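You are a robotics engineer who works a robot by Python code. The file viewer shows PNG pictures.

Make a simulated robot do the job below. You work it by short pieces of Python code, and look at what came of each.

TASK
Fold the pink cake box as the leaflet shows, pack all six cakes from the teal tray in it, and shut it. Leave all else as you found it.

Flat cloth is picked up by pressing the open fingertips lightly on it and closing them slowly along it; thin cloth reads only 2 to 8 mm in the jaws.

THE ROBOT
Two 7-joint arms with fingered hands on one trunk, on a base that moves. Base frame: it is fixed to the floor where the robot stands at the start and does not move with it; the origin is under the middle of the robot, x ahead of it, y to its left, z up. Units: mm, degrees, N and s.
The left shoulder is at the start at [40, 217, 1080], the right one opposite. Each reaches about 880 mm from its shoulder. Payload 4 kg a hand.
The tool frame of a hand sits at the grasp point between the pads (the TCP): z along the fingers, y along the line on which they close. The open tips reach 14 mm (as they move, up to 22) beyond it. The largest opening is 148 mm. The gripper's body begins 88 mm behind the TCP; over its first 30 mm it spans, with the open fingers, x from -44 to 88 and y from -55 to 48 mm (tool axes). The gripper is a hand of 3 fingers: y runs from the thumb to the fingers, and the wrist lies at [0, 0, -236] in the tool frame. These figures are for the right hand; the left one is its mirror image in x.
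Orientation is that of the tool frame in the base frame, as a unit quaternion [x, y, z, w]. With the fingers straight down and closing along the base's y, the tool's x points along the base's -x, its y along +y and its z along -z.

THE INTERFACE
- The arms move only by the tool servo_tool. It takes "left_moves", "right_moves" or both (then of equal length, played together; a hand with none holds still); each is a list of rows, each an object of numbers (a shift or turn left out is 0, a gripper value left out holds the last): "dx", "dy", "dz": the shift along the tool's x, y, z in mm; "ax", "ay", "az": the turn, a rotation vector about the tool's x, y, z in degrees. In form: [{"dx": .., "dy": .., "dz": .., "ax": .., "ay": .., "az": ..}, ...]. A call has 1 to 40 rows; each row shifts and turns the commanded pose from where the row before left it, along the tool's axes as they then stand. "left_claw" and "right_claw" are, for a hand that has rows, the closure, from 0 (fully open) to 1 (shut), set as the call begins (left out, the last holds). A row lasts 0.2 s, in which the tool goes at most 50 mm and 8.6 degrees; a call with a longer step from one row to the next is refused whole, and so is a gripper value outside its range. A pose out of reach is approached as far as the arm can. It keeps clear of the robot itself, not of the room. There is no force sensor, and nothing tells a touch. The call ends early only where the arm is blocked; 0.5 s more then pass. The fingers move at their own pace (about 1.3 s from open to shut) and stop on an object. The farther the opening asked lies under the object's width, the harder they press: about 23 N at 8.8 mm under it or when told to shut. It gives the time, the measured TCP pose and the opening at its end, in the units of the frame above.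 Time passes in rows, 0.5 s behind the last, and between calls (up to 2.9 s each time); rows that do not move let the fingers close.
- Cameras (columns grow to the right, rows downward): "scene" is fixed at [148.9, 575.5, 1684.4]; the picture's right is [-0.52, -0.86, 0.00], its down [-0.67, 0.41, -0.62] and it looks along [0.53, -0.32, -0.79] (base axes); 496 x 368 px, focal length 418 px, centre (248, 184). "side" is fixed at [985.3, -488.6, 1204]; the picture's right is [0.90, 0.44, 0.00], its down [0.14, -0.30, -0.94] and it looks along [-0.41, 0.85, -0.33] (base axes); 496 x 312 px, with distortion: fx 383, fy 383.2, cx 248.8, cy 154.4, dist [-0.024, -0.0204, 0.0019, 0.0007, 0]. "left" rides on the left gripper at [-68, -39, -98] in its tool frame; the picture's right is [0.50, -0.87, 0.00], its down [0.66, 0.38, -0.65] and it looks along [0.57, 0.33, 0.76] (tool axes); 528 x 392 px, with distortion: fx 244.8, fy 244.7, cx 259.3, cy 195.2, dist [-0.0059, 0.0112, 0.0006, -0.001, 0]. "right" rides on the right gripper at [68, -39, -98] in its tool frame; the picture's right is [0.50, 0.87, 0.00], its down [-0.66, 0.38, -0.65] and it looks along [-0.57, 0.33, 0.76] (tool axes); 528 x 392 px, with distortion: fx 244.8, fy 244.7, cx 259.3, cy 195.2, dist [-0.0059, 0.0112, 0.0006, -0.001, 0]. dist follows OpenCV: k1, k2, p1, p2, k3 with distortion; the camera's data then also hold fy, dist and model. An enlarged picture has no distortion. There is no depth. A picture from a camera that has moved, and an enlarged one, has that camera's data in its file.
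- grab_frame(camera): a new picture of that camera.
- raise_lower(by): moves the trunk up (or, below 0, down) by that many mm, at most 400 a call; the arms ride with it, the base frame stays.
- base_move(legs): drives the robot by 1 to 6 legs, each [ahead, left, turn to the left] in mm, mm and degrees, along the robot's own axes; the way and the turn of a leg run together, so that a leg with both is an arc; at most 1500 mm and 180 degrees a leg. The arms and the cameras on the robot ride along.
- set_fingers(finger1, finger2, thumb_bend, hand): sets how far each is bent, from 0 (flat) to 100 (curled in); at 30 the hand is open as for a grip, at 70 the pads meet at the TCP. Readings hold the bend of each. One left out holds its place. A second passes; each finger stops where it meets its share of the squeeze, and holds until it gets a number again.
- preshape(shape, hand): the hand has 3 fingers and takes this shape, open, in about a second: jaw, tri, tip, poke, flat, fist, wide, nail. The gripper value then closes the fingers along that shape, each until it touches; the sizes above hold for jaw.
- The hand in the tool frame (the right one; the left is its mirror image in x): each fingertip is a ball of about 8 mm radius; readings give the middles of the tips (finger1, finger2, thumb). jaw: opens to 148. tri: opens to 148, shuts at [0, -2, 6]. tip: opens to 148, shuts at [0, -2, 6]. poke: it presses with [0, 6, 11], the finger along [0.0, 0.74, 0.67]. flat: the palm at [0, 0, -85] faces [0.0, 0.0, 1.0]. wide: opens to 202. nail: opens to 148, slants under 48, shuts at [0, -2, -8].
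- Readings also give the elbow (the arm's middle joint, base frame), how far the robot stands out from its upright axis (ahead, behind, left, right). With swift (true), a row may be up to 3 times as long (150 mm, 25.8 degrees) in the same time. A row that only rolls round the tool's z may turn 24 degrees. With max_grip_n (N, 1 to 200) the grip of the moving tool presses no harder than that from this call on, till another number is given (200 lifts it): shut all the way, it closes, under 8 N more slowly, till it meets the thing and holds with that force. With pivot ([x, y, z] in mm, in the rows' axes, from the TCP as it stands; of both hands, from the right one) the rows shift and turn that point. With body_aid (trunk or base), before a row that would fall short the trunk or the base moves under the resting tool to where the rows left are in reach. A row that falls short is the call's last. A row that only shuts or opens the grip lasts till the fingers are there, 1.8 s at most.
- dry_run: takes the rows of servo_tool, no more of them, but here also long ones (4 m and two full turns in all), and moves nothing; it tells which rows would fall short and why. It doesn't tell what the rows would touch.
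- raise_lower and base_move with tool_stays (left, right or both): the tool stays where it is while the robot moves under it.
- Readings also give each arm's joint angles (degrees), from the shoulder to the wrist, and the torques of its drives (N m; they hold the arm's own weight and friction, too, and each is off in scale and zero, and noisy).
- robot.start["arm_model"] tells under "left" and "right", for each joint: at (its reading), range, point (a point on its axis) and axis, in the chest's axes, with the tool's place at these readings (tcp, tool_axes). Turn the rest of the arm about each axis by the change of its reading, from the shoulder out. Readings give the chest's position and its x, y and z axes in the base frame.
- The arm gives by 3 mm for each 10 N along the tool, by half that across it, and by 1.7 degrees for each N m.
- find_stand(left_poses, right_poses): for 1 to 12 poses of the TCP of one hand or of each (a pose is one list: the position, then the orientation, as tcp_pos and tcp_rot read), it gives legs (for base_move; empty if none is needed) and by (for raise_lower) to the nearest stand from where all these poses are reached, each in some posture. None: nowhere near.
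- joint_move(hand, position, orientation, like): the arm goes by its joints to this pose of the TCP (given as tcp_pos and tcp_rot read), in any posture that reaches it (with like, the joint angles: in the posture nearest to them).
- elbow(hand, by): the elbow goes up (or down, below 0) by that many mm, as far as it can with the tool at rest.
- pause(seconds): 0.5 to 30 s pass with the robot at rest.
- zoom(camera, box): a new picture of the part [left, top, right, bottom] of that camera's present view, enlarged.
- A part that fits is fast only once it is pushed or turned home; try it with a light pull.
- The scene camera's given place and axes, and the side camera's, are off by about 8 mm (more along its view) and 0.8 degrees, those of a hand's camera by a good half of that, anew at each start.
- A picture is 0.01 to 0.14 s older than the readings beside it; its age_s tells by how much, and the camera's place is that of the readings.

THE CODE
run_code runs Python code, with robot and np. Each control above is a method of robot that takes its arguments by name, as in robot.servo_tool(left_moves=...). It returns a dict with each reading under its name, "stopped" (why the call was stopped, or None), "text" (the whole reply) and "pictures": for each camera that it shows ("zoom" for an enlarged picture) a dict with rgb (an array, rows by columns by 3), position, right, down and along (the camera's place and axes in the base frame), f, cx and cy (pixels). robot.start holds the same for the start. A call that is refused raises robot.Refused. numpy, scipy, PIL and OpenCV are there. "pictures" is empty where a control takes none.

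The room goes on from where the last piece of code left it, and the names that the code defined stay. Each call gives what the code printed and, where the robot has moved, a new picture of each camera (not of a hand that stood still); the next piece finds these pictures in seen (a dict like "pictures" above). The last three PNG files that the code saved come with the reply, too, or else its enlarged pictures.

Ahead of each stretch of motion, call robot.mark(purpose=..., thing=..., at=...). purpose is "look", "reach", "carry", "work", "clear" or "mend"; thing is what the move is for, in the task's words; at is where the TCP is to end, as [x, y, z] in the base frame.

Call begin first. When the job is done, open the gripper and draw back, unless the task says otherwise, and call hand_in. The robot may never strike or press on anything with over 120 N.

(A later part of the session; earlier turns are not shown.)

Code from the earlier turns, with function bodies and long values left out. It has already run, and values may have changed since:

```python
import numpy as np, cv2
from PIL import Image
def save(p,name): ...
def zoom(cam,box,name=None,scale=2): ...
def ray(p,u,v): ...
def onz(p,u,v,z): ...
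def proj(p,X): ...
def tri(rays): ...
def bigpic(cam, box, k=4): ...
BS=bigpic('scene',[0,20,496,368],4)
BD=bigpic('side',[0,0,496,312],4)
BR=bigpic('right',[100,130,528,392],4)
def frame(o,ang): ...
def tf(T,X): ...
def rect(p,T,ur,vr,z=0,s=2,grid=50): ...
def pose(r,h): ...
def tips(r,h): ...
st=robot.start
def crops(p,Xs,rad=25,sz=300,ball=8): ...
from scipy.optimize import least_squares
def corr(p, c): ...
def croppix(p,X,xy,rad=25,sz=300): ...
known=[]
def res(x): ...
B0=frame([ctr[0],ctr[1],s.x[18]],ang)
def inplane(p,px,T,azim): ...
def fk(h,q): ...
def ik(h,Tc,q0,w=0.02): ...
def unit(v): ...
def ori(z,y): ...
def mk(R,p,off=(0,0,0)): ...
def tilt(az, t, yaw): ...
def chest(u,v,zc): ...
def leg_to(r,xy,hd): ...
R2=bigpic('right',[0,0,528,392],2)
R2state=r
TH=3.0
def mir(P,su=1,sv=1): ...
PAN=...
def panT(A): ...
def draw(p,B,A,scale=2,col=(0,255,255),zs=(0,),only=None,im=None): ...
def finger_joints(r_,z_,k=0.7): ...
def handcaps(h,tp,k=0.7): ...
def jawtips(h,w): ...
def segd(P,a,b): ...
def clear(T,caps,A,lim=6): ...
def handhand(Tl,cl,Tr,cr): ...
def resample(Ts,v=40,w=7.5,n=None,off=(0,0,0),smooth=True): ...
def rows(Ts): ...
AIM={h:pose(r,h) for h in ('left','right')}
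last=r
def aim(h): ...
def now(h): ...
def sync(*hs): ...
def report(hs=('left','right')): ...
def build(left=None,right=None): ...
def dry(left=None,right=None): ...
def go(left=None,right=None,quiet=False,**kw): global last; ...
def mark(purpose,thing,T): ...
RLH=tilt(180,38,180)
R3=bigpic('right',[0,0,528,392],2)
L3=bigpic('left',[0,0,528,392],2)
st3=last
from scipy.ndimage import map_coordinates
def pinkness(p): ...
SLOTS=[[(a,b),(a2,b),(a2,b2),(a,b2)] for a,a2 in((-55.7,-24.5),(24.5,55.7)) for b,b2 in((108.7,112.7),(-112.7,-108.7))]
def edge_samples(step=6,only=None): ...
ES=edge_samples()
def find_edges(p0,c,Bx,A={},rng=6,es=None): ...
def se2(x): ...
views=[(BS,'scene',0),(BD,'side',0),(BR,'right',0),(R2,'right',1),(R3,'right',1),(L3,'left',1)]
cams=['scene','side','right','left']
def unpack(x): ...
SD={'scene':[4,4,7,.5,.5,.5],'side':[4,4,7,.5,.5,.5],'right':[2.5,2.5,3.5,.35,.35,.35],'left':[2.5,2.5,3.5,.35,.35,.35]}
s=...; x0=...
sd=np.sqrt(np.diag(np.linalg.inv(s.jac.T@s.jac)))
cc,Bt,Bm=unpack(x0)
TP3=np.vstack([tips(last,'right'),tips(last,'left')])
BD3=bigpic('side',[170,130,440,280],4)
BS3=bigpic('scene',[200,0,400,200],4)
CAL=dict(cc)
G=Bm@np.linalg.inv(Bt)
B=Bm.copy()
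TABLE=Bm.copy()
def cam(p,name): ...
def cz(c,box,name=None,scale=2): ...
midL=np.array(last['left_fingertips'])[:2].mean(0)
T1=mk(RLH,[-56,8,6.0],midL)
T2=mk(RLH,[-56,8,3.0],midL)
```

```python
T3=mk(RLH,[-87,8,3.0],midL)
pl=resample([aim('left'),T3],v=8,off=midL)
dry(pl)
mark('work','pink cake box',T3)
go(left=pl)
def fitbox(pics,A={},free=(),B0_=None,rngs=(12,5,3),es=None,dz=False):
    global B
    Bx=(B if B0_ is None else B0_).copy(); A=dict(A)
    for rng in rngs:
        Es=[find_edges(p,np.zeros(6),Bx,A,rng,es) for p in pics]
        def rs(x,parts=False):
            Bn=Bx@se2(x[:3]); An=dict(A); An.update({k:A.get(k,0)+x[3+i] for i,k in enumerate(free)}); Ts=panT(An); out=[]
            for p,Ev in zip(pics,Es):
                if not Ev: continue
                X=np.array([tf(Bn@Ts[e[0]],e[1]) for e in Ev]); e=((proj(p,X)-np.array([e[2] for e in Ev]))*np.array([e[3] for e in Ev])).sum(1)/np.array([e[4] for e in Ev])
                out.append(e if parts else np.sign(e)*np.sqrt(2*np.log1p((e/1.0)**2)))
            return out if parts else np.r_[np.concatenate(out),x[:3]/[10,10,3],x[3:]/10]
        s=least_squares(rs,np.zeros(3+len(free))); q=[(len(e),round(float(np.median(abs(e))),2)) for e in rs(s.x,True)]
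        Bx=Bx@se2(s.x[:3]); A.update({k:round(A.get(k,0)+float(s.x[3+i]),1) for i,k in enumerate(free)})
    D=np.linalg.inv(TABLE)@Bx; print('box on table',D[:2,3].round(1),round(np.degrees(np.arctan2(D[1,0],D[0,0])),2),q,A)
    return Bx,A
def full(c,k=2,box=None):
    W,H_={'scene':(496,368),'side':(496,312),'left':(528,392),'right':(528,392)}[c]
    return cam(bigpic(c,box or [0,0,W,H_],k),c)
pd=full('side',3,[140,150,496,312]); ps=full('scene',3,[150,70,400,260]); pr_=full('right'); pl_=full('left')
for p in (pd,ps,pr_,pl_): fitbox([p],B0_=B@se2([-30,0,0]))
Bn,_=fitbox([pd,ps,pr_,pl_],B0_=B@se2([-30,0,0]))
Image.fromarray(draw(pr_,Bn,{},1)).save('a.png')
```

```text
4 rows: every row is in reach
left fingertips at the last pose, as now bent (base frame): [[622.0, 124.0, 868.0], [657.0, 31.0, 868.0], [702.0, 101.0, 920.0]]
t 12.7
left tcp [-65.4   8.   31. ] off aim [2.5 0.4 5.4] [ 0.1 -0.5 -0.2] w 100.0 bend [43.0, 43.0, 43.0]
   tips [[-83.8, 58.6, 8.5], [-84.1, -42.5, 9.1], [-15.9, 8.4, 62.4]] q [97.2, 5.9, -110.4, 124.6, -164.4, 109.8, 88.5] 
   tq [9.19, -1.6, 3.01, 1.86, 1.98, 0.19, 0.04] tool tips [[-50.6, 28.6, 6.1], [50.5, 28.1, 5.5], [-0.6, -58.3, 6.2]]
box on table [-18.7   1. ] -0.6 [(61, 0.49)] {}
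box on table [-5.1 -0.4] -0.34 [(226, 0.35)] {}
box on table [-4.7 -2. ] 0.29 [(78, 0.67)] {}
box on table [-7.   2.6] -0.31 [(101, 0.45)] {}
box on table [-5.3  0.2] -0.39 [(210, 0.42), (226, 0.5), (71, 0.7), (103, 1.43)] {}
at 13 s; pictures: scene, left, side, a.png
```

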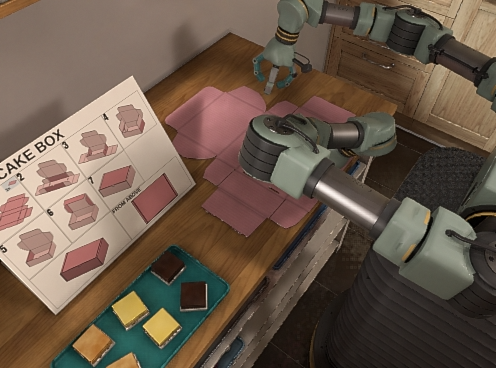

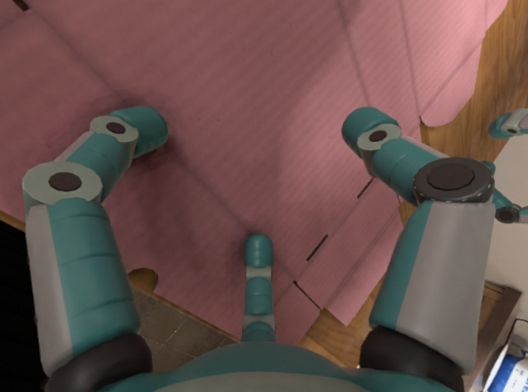

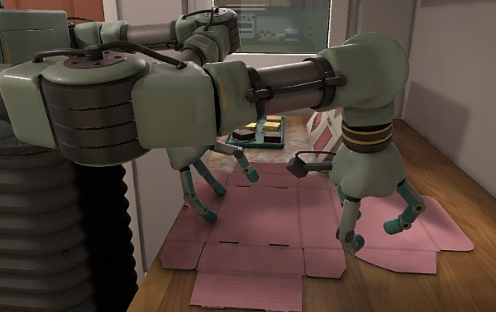

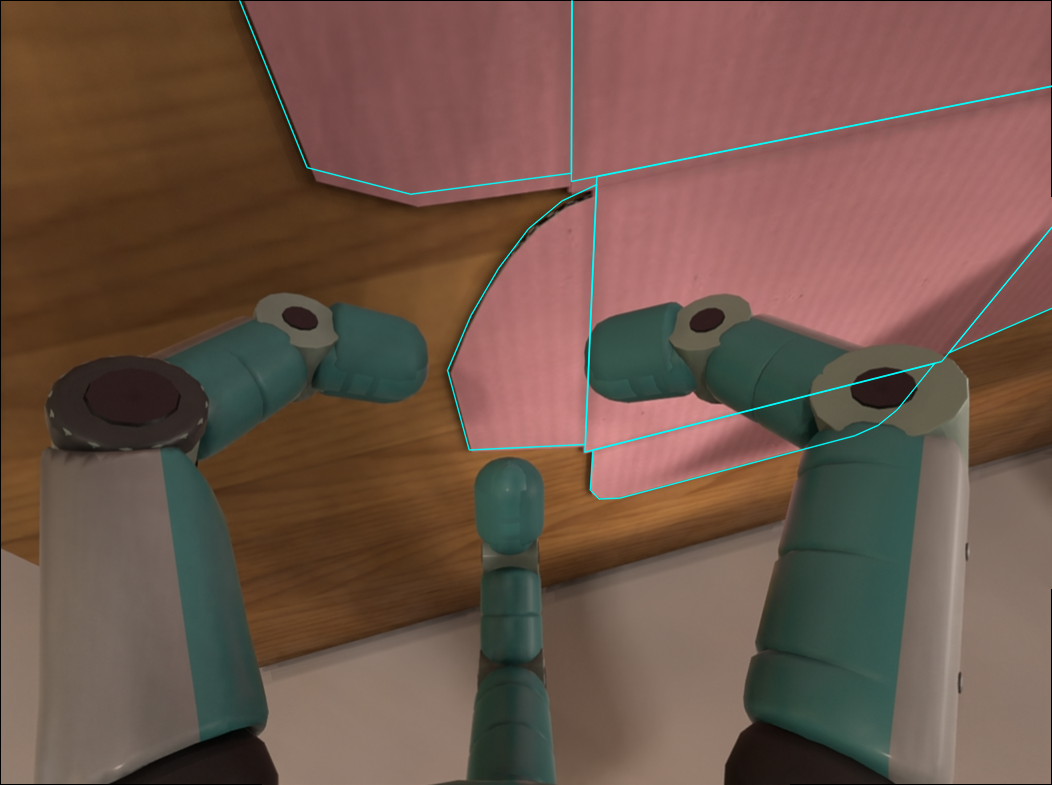

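```python
Bold=B.copy(); B=Bn
def chestT(r):
    T=np.eye(4); T[:3,:3]=np.array(r['chest axes']).T; T[:3,3]=r['chest position']; return T
def jac(h,r,tip):
    q=np.array(r[h+'_joint angles']); C_=np.linalg.inv(B)@chestT(r); J=[]
    for i in range(7):
        dq=np.zeros(7); dq[i]=0.1
        J.append((tf(C_@fk(h,q+dq)[0],tip)-tf(C_@fk(h,q-dq)[0],tip))/np.radians(0.2)/1000)
    return np.array(J)
def force(h,r,r0,tip):
    J=jac(h,r,tip); d=np.array(r[h+'_joint torques'])-np.array(r0[h+'_joint torques']); w=1/np.array([.7,.6,.4,.4,.2,.1,.1])
    F=np.linalg.lstsq(J*w[:,None],-d*w,rcond=None)[0]; return F,(J@F+d).round(1)
print(force('left',last,st3,midL))
print(force('left',dict(last,**{'left_joint torques':[11.23,1.13,3.78,-0.53,0.39,-0.04,-0.01]}),st3,midL))
print(jac('left',last,midL))
report()
cz('side',[150,190,250,275],'a.png'); cz('right',[130,110,330,260],'b.png')
```

```text
(array([ 6.7 , -0.15, 12.7 ]), array([ 0.1, -0.8, -0.1, -0.1, -0. ,  0. ,  0.1]))
(array([-1.14,  0.55, 11.49]), array([-0.4,  0.4,  0.1,  0.1, -0.1,  0. ,  0. ]))
[[ 0.27  0.    0.4 ]
 [ 0.23  0.36  0.03]
 [ 0.   -0.32  0.27]
 [-0.33 -0.01 -0.03]
 [-0.17  0.13 -0.11]
 [-0.01  0.19 -0.  ]
 [-0.   -0.03 -0.  ]]
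left tcp [-60.1   7.4  31. ] off aim [2.5 0.4 5.4] [ 0.1 -0.5 -0.2] w 100.0 bend [43.0, 43.0, 43.0]
   tips [[-78.9, 57.9, 8.5], [-78.5, -43.2, 9.1], [-10.6, 8.1, 62.4]] q [97.2, 5.9, -110.4, 124.6, -164.4, 109.8, 88.5] 
   tq [9.19, -1.6, 3.01, 1.86, 1.98, 0.19, 0.04] tool tips [[-50.6, 28.6, 6.1], [50.5, 28.1, 5.5], [-0.6, -58.3, 6.2]]
right tcp [ 166.3 -150.9   54.9] off aim [-0.9 -1.   0. ] [0. 0. 0.] w 42.6 bend [62.0, 62.0, 51.0]
   tips [[151.8, -125.6, 66.3], [194.5, -155.6, 66.8], [148.5, -176.5, 54.5]] q [86.5, 23.1, -79.2, 52.1, -121.7, 98.4, 123.2] 
   tq [22.1, 0.65, 5.25, 0.24, 0.38, -0.02, -0.07] tool tips [[26.3, 15.1, -7.6], [-25.9, 14.8, -8.5], [0.1, -30.2, -7.7]]
at 13 s; pictures: a.png, b.png
```

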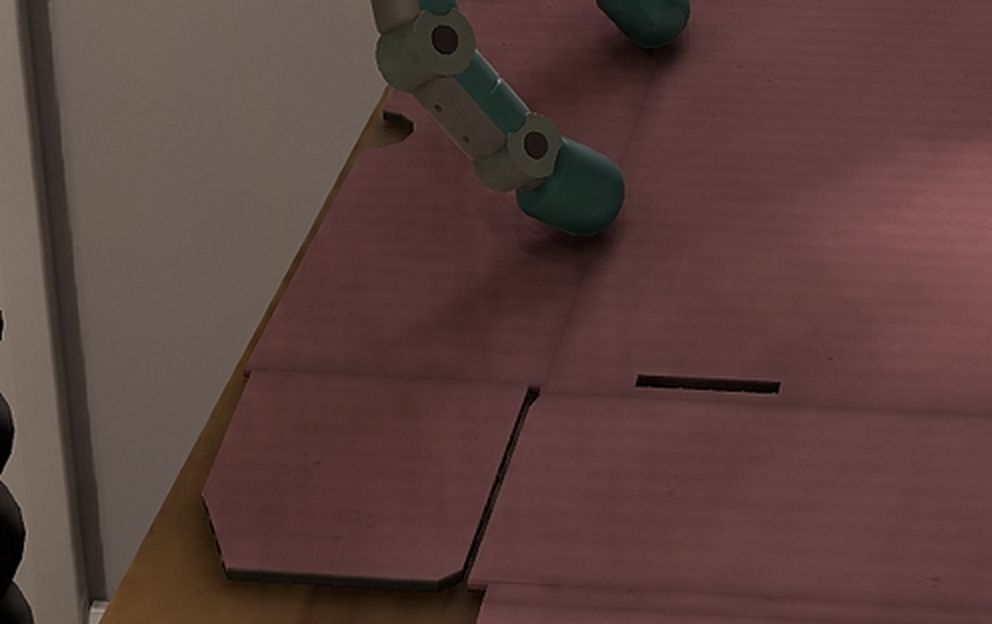

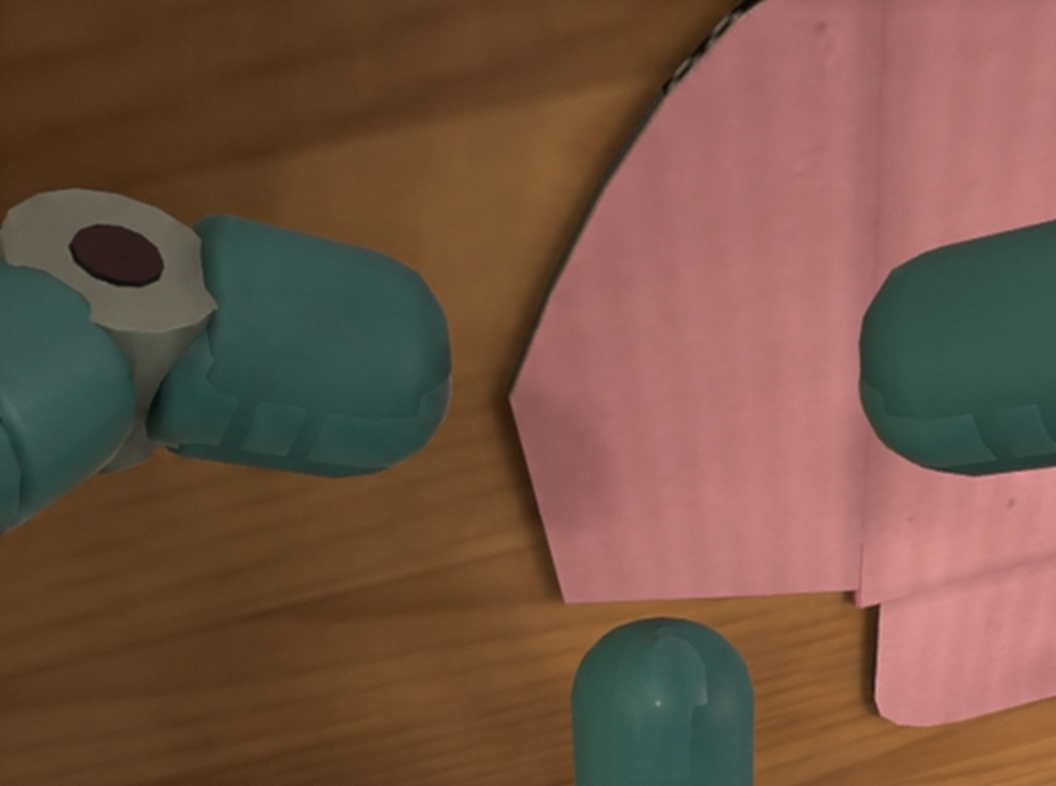

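```python
LOG=[st,R2state,st3,last]
thR=np.array(last['right_fingertips'][2])
Pl=tf(aim('left'),midL)
pl=resample([aim('left'),mk(RLH,Pl+[6,0,13],midL),mk(RLH,[-46,0,16],midL),mk(RLH,[-40,0,3],midL)],v=[10,25,8],off=midL)
RS=tilt(-118.5,13,61.5); nS=np.array([0.476,0.879,0]); eS=np.array([197,-157.5,0])
sync('right')
pr=resample([aim('right'),mk(RS,eS-17*nS+[0,0,22],thR),mk(RS,eS-17*nS+[0,0,10],thR)],v=[20,7],off=thR)
dry(pl,pr)
mark('reach','pink cake box lid',pr[-1])
go(pl,pr); LOG.append(last); rfree=last
print(force('left',last,st3,midL))
```

```text
5 rows: right hand would fall short: row 3 (row 3: the arm is stretched; short by 11.0 mm and 2.0 degrees; no clear posture reaches the last pose from here; it does with the base 100.0 mm ahead and 0.0 to the left; it does with the tool turned by [9.0, -12.0, -2.0] degrees about the base axes; with body_aid the robot looks for a place from which the rows are in reach)
left fingertips at the last pose, as now bent (base frame): [[662.0, 133.0, 867.0], [698.0, 38.0, 867.0], [744.0, 109.0, 920.0]]
right fingertips at the last pose, as now bent (base frame): [[936.0, 57.0, 884.0], [988.0, 50.0, 885.0], [956.0, 10.0, 874.0]]
t 14.6
left tcp [-29.3  -1.1  37.9] off aim [-8.5 -0.7 12.3] [ 0.2  0.1 -0.2] w 101.5 bend [42.0, 42.0, 42.0]
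   tips [[-49.8, 49.0, 16.3], [-50.0, -51.7, 14.3], [20.5, -0.8, 68.9]] q [101.5, 5.2, -113.0, 118.2, -156.2, 98.8, 89.8] 
   tq [15.3, 1.82, 6.48, -0.65, -0.59, 0.09, -0.03] tool tips [[-50.0, 29.7, 4.5], [50.7, 30.6, 5.9], [-0.6, -58.3, 6.2]]
right tcp [ 201.1 -142.7   30.7] off aim [-2.7  2.4 21.4] [ 0.7 -0.3 -1.8] w 42.7 bend [62.0, 62.0, 51.0]
   tips [[185.0, -118.3, 41.7], [229.8, -145.1, 42.4], [185.3, -169.6, 31.0]] q [87.5, 6.6, -80.6, 15.1, -118.5, 97.3, 98.9] 
   tq [22.75, 0.93, 2.83, 0.76, 0.39, 0.09, -0.06] tool tips [[26.3, 15.1, -7.6], [-25.9, 14.8, -8.5], [0.1, -30.2, -7.7]]
(array([-0.66, -0.26,  0.63]), array([-0.5,  0.6,  0.2,  0.2, -0.1,  0. ,  0. ]))
at 15 s; pictures: scene, right, left, side
```

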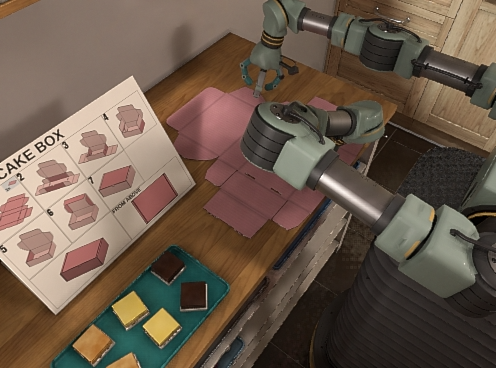

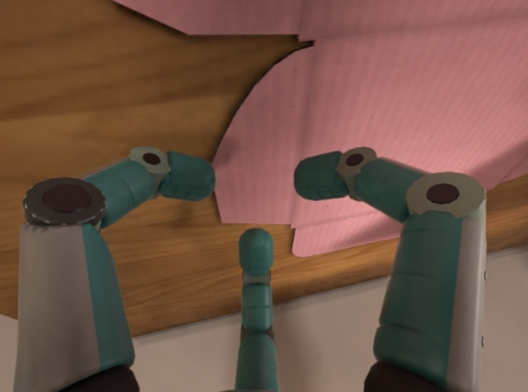

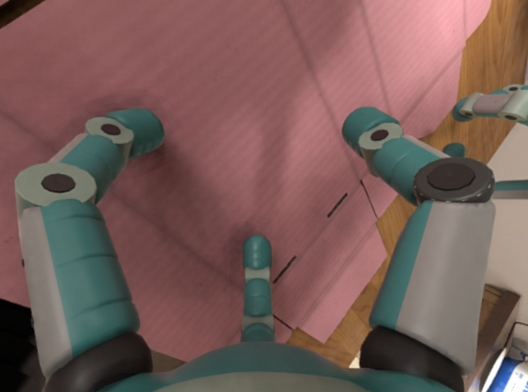

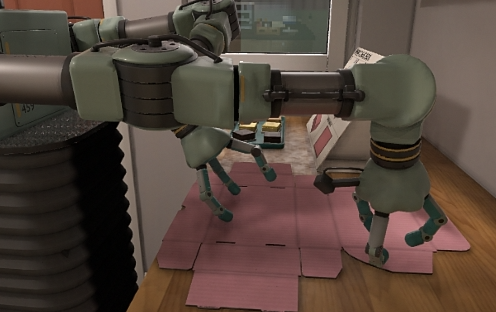

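```python
sync('left','right')
def go(left=None,right=None,quiet=False,check=True,**kw):
    global last
    paths,N=build(left,right)
    for i in range(0,N-1,40):
        mv={h+'_moves':rows(p[i:i+41]) for h,p in paths.items()}
        if check:
            d=robot.dry_run(**mv)
            if 'every row is in reach' not in d['text']: raise RuntimeError('not moved: '+d['text'][:900])
        last=robot.servo_tool(**mv,**(kw if i==0 else {})); LOG.append(last)
        if last['stopped'] or 'short' in last['text']:
            print('STOPPED',last['stopped'],[l for l in last['text'].split('\n') if 'short' in l]); sync(*paths); report(list(paths)); raise RuntimeError('stopped')
        for h,p in paths.items(): AIM[h]=B@p[min(i+40,N-1)]
    if not quiet: print('t',last['t']); report(list(paths))
    return last
print(last['text'][:300]); print(last['text'][-300:])
pz=cz('right',[0,100,264,296],'a.png')
Bn,_=fitbox([full('side',3,[140,150,496,312]),full('scene',3,[150,70,400,260]),full('right')])
```

```text
t: 14.6
left_tcp_pos: [692.0, 88.9, 902.1]
left_tcp_rot: [0.777, -0.539, 0.184, -0.268]
left_width: 101.5
left_shape: jaw
left_bend: [42.0, 42.0, 42.0]
left_fingertips: [[-50.0, 29.7, 4.5], [50.7, 30.6, 5.9], [-0.6, -58.3, 6.2]]
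left_joint angles: [101.5, 5.2, -113.0, 118.2, -156.2, 98.8, 89.8]
left
turn about the tool's z of: [80.0, -270.0]
trunk travel left (down, up): [-315.0, 191.0]
robot x, y, heading: [227.8, -67.1, 21.2]
stands out: [793.0, 276.0, 297.0, 299.0]
chest position: [231.8, -65.0, 1144.5]
chest axes: [[0.9308, 0.3656, -0.0054], [-0.3656, 0.9308, 0.0006], [0.0053, 0.0015, 1.0]]
box on table [-10.7  -0.2] -0.22 [(148, 0.39), (214, 0.3), (53, 0.58)] {}
at 15 s; pictures: a.png
```

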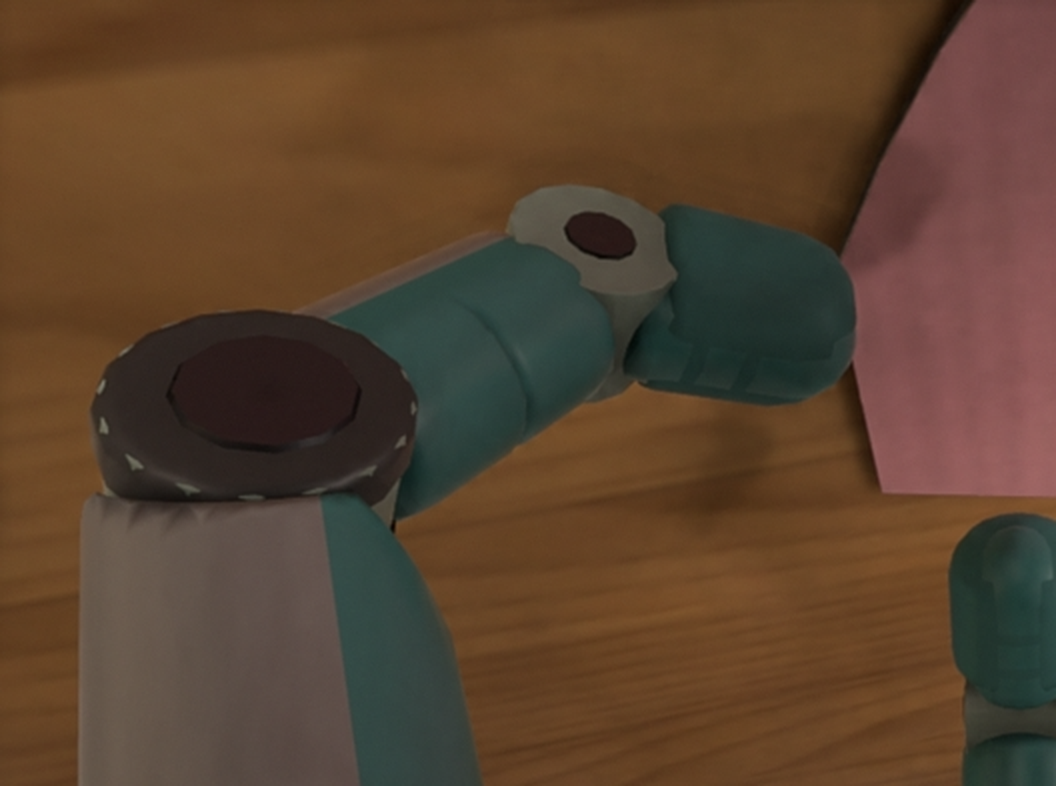

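```python
B=Bn
Ti=np.linalg.inv(pose(last,'right'))
for px,x_ in (((600,235),10.5),((264,392),12.5),((800,320),0)):
    o,d=ray(pz,px[0]/2,px[1]/2); o=tf(Ti,o); d=Ti[:3,:3]@d; print(o+d*(x_-o[0])/d[0])
print(finger_joints(30.2,-7.7,0.7),finger_joints(30.2,-7.7,0.35))
print([l for l in last['text'].split('\n') if 'short' in l or 'reach' in l])
eS=np.array([185,-151,0]); nS=unit([0.55,0.835,0])
for az,t in ((-135,13),(-135,17),(-150,15)):
    RS=tilt(az,t,45)
    pr=resample([aim('right'),mk(RS,eS-16*nS+[0,0,10],thR),mk(RS,eS-16*nS+[0,0,4],thR),mk(RS,eS+8*nS+[0,0,4],thR)],v=10,off=thR); dry(None,pr)
```

```text
[ 10.5  -47.52 -16.74]
[ 12.5  -59.39 -47.03]
[  0.   -26.54  -4.42]
[[ 38.   -86.  ]
 [ 63.93 -45.61]
 [ 48.74 -15.19]
 [ 30.2   -7.7 ]] [[ 38.   -86.  ]
 [ 65.77 -46.85]
 [ 47.06 -18.46]
 [ 30.2   -7.7 ]]
['right hand out of reach, approached as far as the arm can: row 3 (row 3: the arm is stretched; short by 11.0 mm and 2.0 degrees)']
6 rows: every row is in reach
right fingertips at the last pose, as now bent (base frame): [[933.0, 82.0, 878.0], [981.0, 61.0, 879.0], [939.0, 31.0, 868.0]]
6 rows: every row is in reach
right fingertips at the last pose, as now bent (base frame): [[933.0, 81.0, 881.0], [981.0, 60.0, 882.0], [939.0, 31.0, 868.0]]
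6 rows: every row is in reach
right fingertips at the last pose, as now bent (base frame): [[933.0, 82.0, 878.0], [980.0, 60.0, 882.0], [940.0, 31.0, 868.0]]
at 15 s; pictures: scene, side
```

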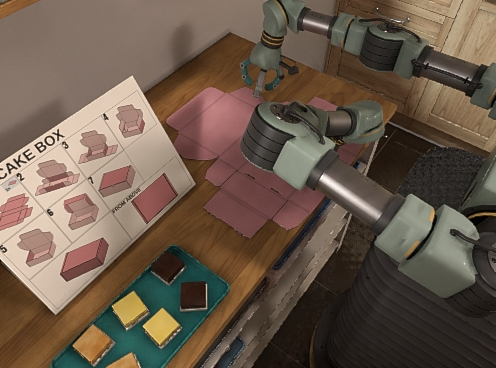

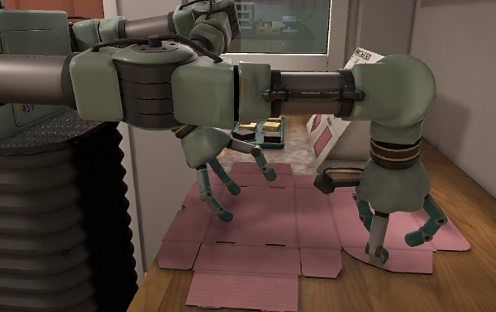

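```python
RS=tilt(-135,13,45)
pl=resample([aim('left'),mk(RLH,[-36,0,3],midL)],v=6,off=midL)
pr=resample([aim('right'),mk(RS,eS-16*nS+[0,0,14],thR),mk(RS,eS-16*nS+[0,0,4.5],thR)],v=[12,4],off=thR)
mark('reach','pink cake box lid',pr[-1])
rfree=last
go(pl,pr)
print(force('left',last,st3,midL),force('right',last,rfree,thR))
cz('side',[330,215,420,285],'a.png'); cz('right',[130,110,330,260],'b.png')
```

```text
t 16.3
left tcp [-18.7  -0.7  31. ] off aim [-1.9 -0.3  5.4] [-0.1  0.1 -0. ] w 100.7 bend [43.0, 43.0, 43.0]
   tips [[-35.7, 50.7, 9.3], [-37.2, -51.6, 9.3], [31.1, -0.0, 62.0]] q [100.2, 5.6, -113.3, 116.7, -156.8, 97.8, 89.6] 
   tq [12.28, 1.63, 3.84, -1.6, 0.07, -0.03, -0.09] tool tips [[-51.4, 26.7, 6.6], [50.9, 28.0, 5.9], [-0.6, -58.3, 6.2]]
right tcp [ 197.1 -140.     4.1] off aim [-1.2  2.4  0.3] [ 0.1 -0.4 -0. ] w 42.7 bend [62.0, 62.0, 51.0]
   tips [[187.6, -112.2, 14.9], [224.1, -149.5, 15.9], [174.9, -161.9, 4.7]] q [83.2, 15.1, -80.2, 37.9, -123.0, 92.2, 129.8] 
   tq [22.34, -0.41, 4.22, 0.29, 0.22, -0.1, -0.1] tool tips [[26.3, 15.1, -7.6], [-25.9, 14.8, -8.5], [0.1, -30.2, -7.7]]
(array([-3.92,  0.26, 10.68]), array([-0. ,  0.3,  0.2, -0.2,  0.1, -0. , -0. ])) (array([-1.26, -0.99, -0.01]), array([-0.8, -0.7,  1.1, -0.7, -0.3,  0. , -0. ]))
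at 16 s; pictures: scene, right, left, side, a.png, b.png
```

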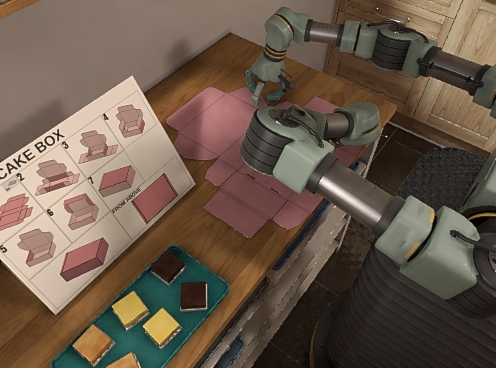

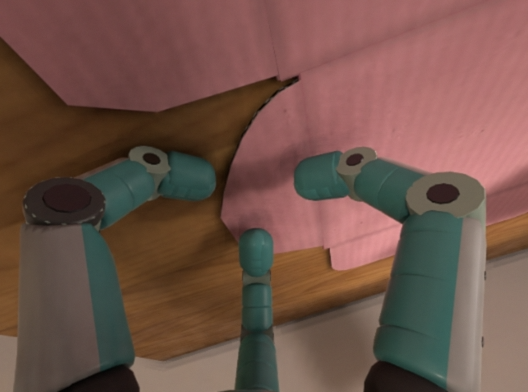

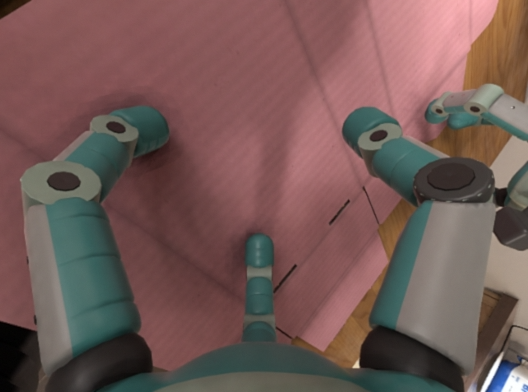

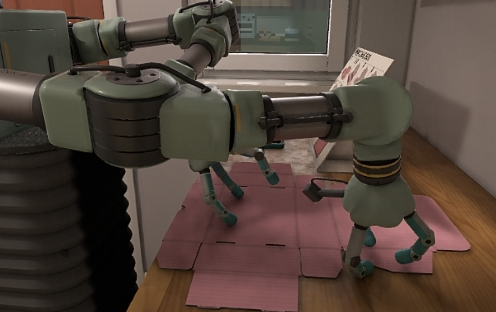

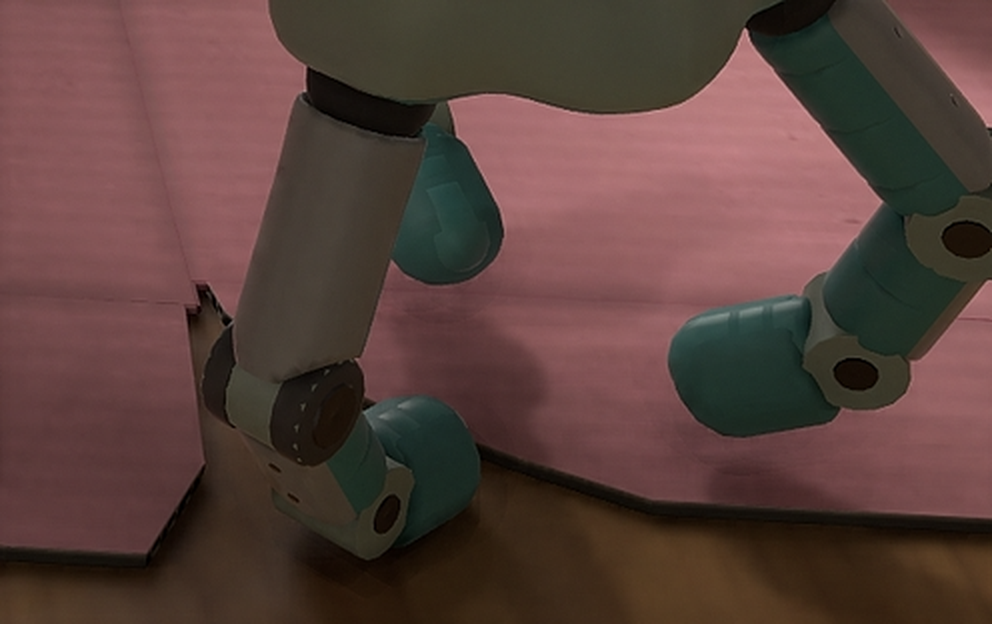

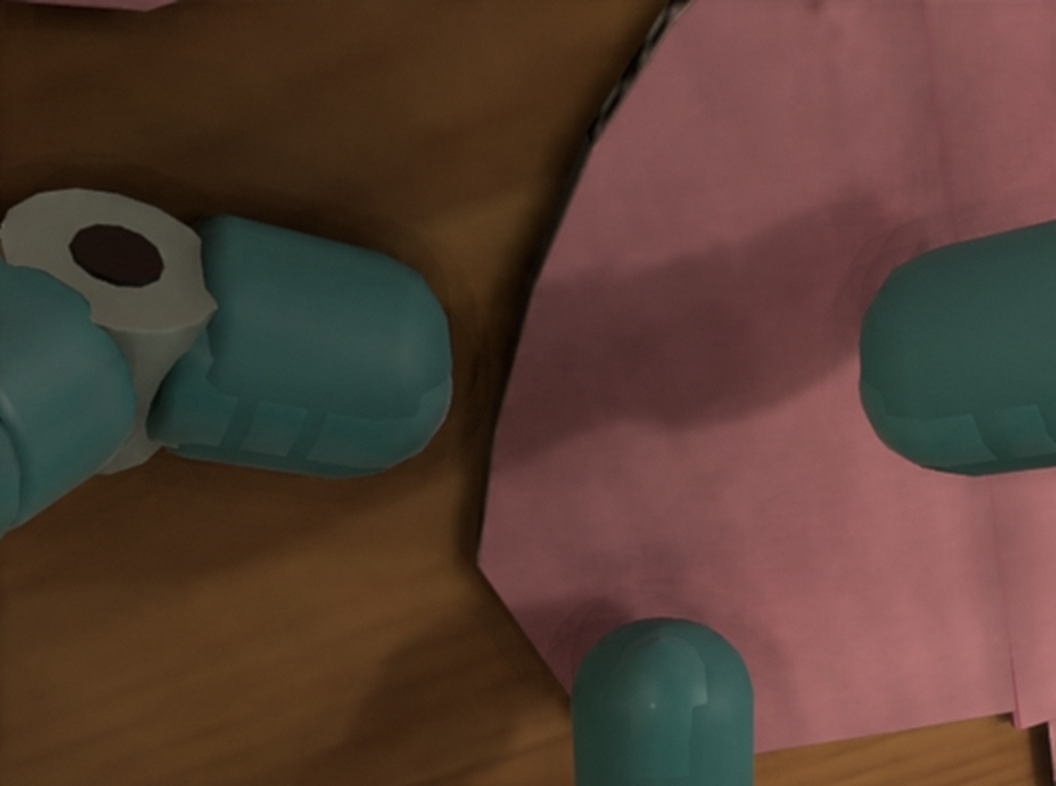

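```python
rfree=last
T=aim('right').copy(); T[2,3]-=3
mark('work','pink cake box lid',T)
go(right=[aim('right'),T])
print(force('right',last,rfree,thR))
```

```text
t 17.1
right tcp [ 196.  -140.2    1.8] off aim [-2.3  2.2  1. ] [-0.1 -0.4  0.1] w 42.9 bend [62.0, 62.0, 51.0]
   tips [[186.5, -112.4, 12.5], [223.1, -149.6, 13.6], [173.9, -162.2, 2.4]] q [83.1, 15.0, -80.2, 37.9, -123.1, 92.1, 129.8] 
   tq [21.63, 0.21, 3.45, 0.46, 0.37, 0.13, -0.19] tool tips [[26.3, 15.1, -7.6], [-25.9, 14.8, -8.5], [0.1, -30.2, -7.7]]
(array([1.16, 0.47, 1.01]), array([ 0.3,  0.3, -0.4,  0.3,  0.2, -0. , -0.1]))
at 17 s; pictures: scene, side
```

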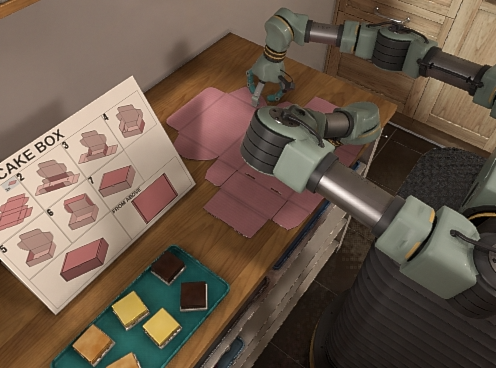

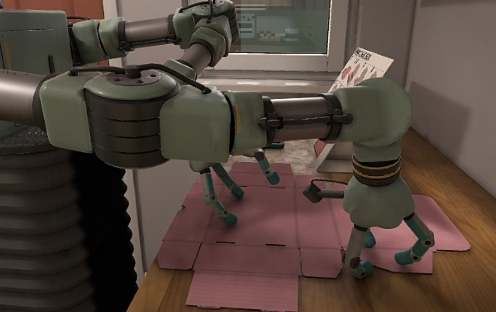

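```python
T=aim('right').copy(); T[2,3]-=2.5
go(right=[aim('right'),T])
print(force('right',last,rfree,thR))
cz('side',[330,215,420,285],'a.png')
```

```text
t 17.8
right tcp [ 195.8 -140.2    1.3] off aim [-2.5  2.2  3. ] [-0.2 -0.2  0.1] w 43.4 bend [62.0, 62.0, 51.0]
   tips [[186.3, -112.4, 12.0], [222.9, -149.6, 13.1], [174.1, -161.4, 3.0]] q [83.1, 14.8, -80.3, 37.4, -123.1, 92.1, 129.5] 
   tq [19.62, 0.02, 3.37, 0.47, 0.67, 0.31, -0.08] tool tips [[26.3, 15.1, -7.6], [-25.9, 14.8, -8.5], [0.4, -29.2, -8.5]]
(array([ 1.82, -0.34,  3.47]), array([ 0. ,  0.7, -0.1,  0.2,  0.2, -0. , -0. ]))
at 18 s; pictures: scene, side, a.png
```

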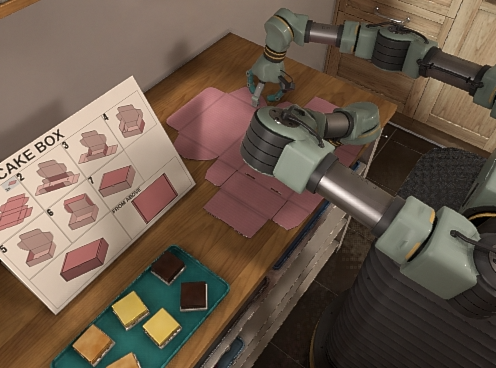

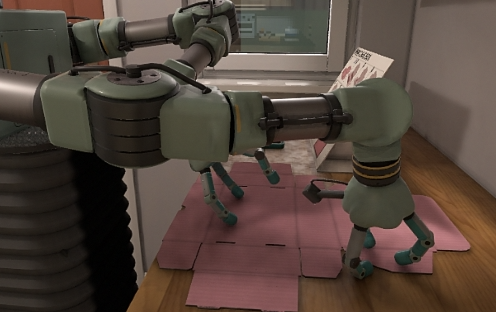

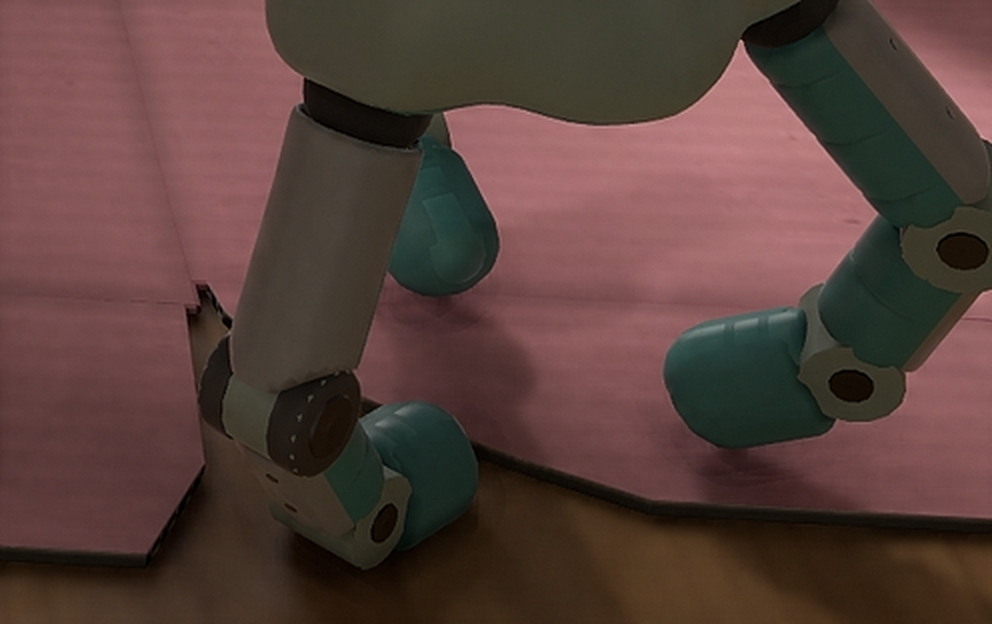

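```python
T=aim('right').copy(); T[:3,3]+=15*nS
mark('work','pink cake box lid',T)
go(right=resample([aim('right'),T],v=4))
print(force('right',last,rfree,thR),force('left',last,st3,midL))
cz('side',[330,215,420,285],'a.png'); cz('right',[130,110,330,260],'b.png')
```

```text
t 19.1
right tcp [ 202.4 -131.1    2.3] off aim [-4.2 -1.2  4. ] [-0.5  0.1  0.1] w 46.6 bend [62.0, 62.0, 49.0]
   tips [[193.0, -103.2, 12.9], [229.6, -140.4, 14.0], [179.0, -154.7, 3.3]] q [83.8, 10.2, -80.5, 28.9, -122.5, 92.2, 125.6] 
   tq [17.97, -2.39, 3.1, 1.38, 0.89, -0.5, -0.07] tool tips [[26.3, 15.1, -7.6], [-25.9, 14.8, -8.5], [-0.1, -32.2, -8.2]]
(array([-3.13, -3.79,  8.58]), array([ 0.4,  0.4, -0.7,  0.5,  0.1, -0. ,  0. ])) (array([-0.91,  0.88, 12.57]), array([-0.2,  0.6,  0.1,  0.1,  0. , -0. ,  0.1]))
at 19 s; pictures: scene, right, side, a.png, b.png
```

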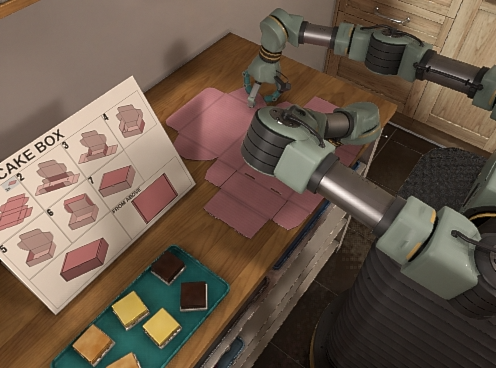

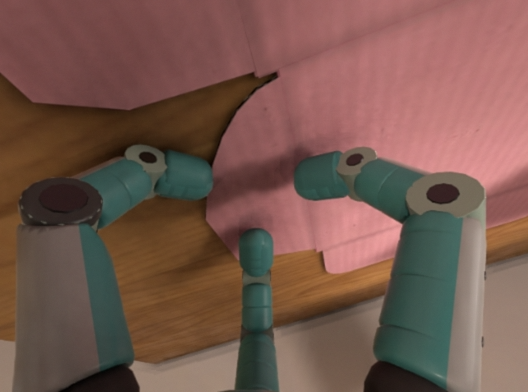

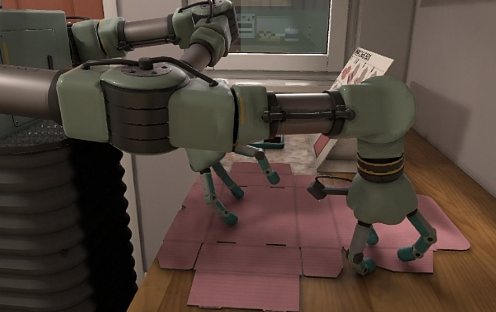

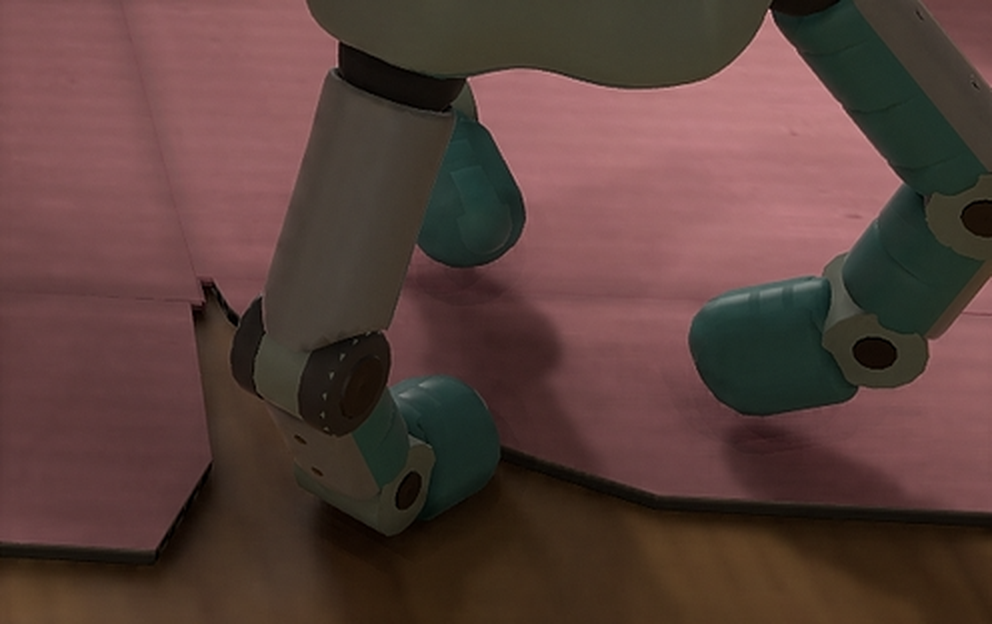

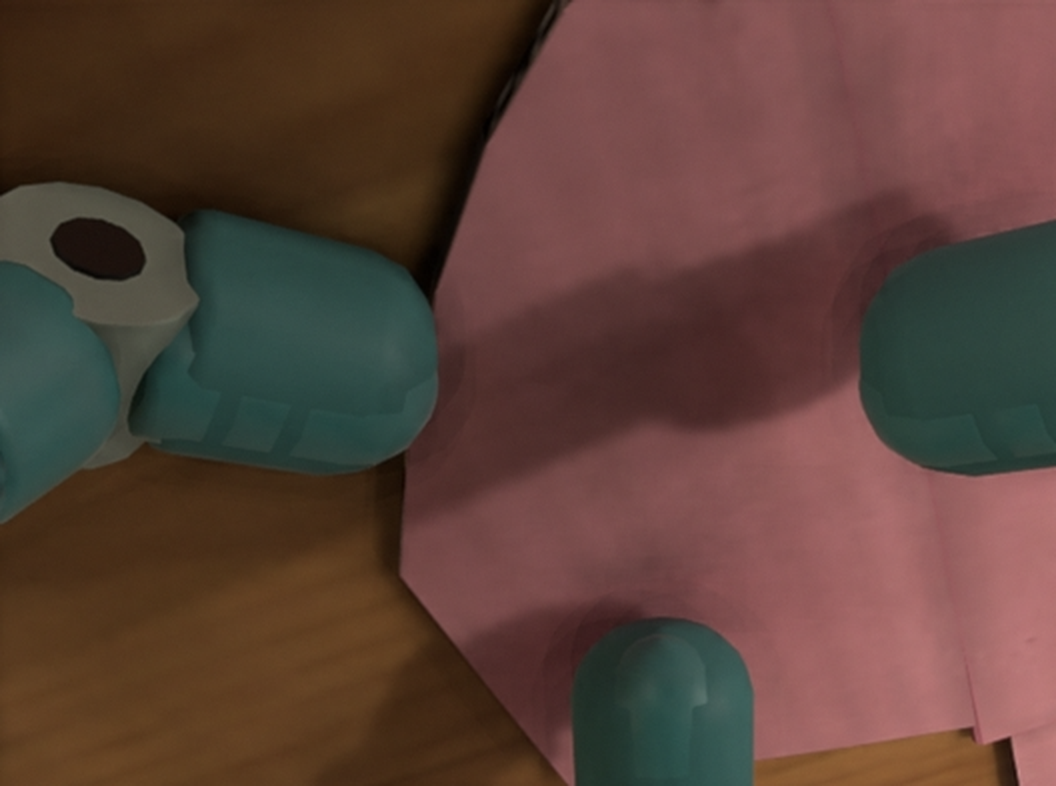

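```python
T0=aim('right').copy(); T=T0.copy(); T[:3,3]+=[0,0,5]; T[:3,3]+=1.5*nS; T2=T.copy(); T2[:3,3]+=[0,0,6]; T2[:3,3]+=1.5*nS
mark('work','pink cake box lid',T2)
go(right=resample([T0,T,T2],v=3))
print(force('right',last,rfree,thR),force('left',last,st3,midL))
cz('side',[330,215,420,285],'a.png'); cz('right',[130,110,330,260],'b.png')
```

```text
t 20.7
right tcp [ 206.5 -125.9    8.8] off aim [-1.7  1.5 -0.5] [ 0.  -0.2  0.2] w 46.8 bend [62.0, 62.0, 51.0]
   tips [[196.9, -98.2, 19.6], [233.7, -135.3, 20.5], [184.8, -148.6, 8.2]] q [84.5, 9.8, -80.3, 28.6, -122.2, 92.3, 125.5] 
   tq [24.51, -0.51, 4.31, 1.39, 0.68, -0.24, -0.07] tool tips [[26.3, 15.1, -7.6], [-25.9, 14.8, -8.5], [-0.6, -30.7, -6.6]]
(array([-0.66, -1.28, -2.69]), array([ 0.2,  0.7, -0.6,  0.6,  0.2, -0. ,  0. ])) (array([ 0.62,  2.27, 13.11]), array([ 0.2, -0.1, -0.2,  0.1, -0. ,  0. ,  0. ]))
at 21 s; pictures: scene, right, side, a.png, b.png
```

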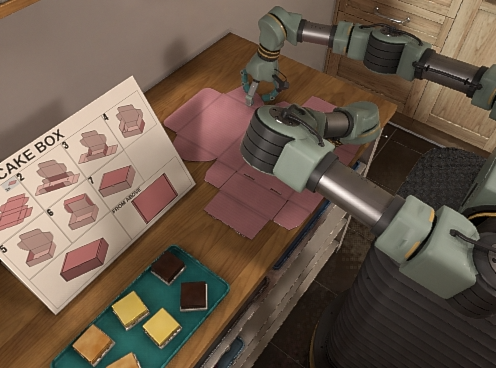

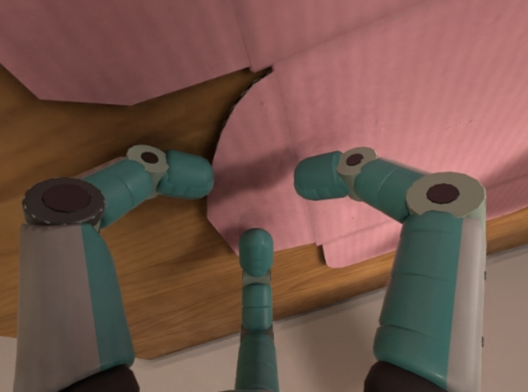

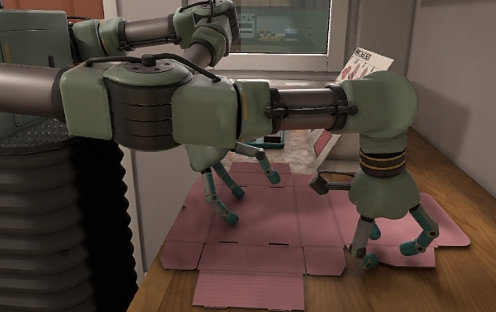

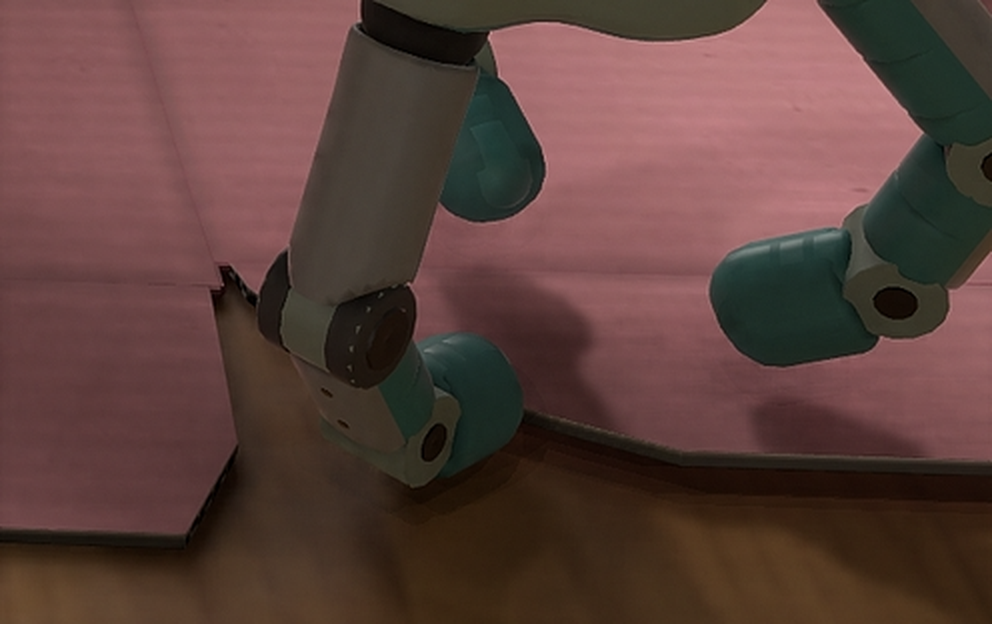

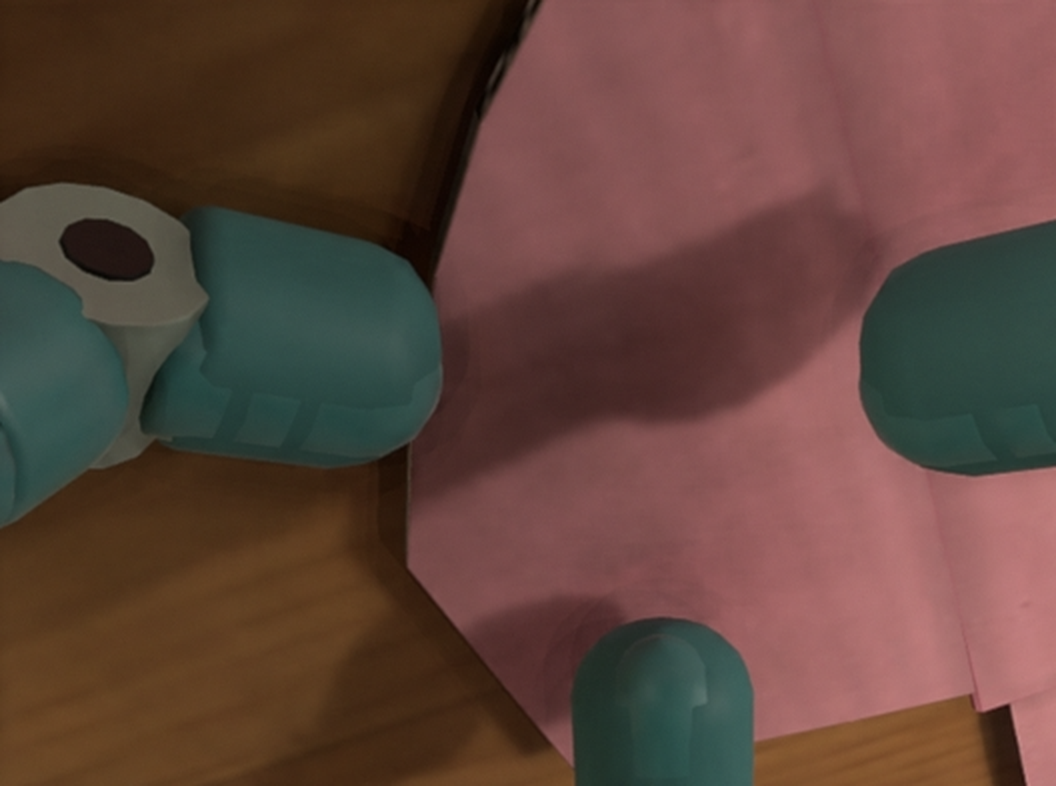

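```python
def snap(cs=('side','scene','right','left')):
    bx={'side':(3,[130,100,496,312]),'scene':(3,[140,20,420,280]),'right':(2,None),'left':(2,None)}
    return {c:full(c,*bx[c]) for c in cs}
P=snap()
Bn,A=fitbox([P['side'],P['scene'],P['right']],{'back':2},free=('back','lid','dR','tuck','dL'))
def show(P,Bx,A,cs=('side','scene','right'),**k):
    for n,c in zip('abc',cs): Image.fromarray(draw(P[c],Bx,A,1,**k)).save(n+'.png')
show(P,Bn,A,('side','right'))
```

```text
box on table [-8.3  1.6] 1.25 [(169, 0.28), (210, 0.28), (51, 0.81)] {'back': 0.5, 'lid': 0.2, 'dR': 2.4, 'tuck': -1.6, 'dL': -0.6}
at 21 s; pictures: a.png, b.png
```

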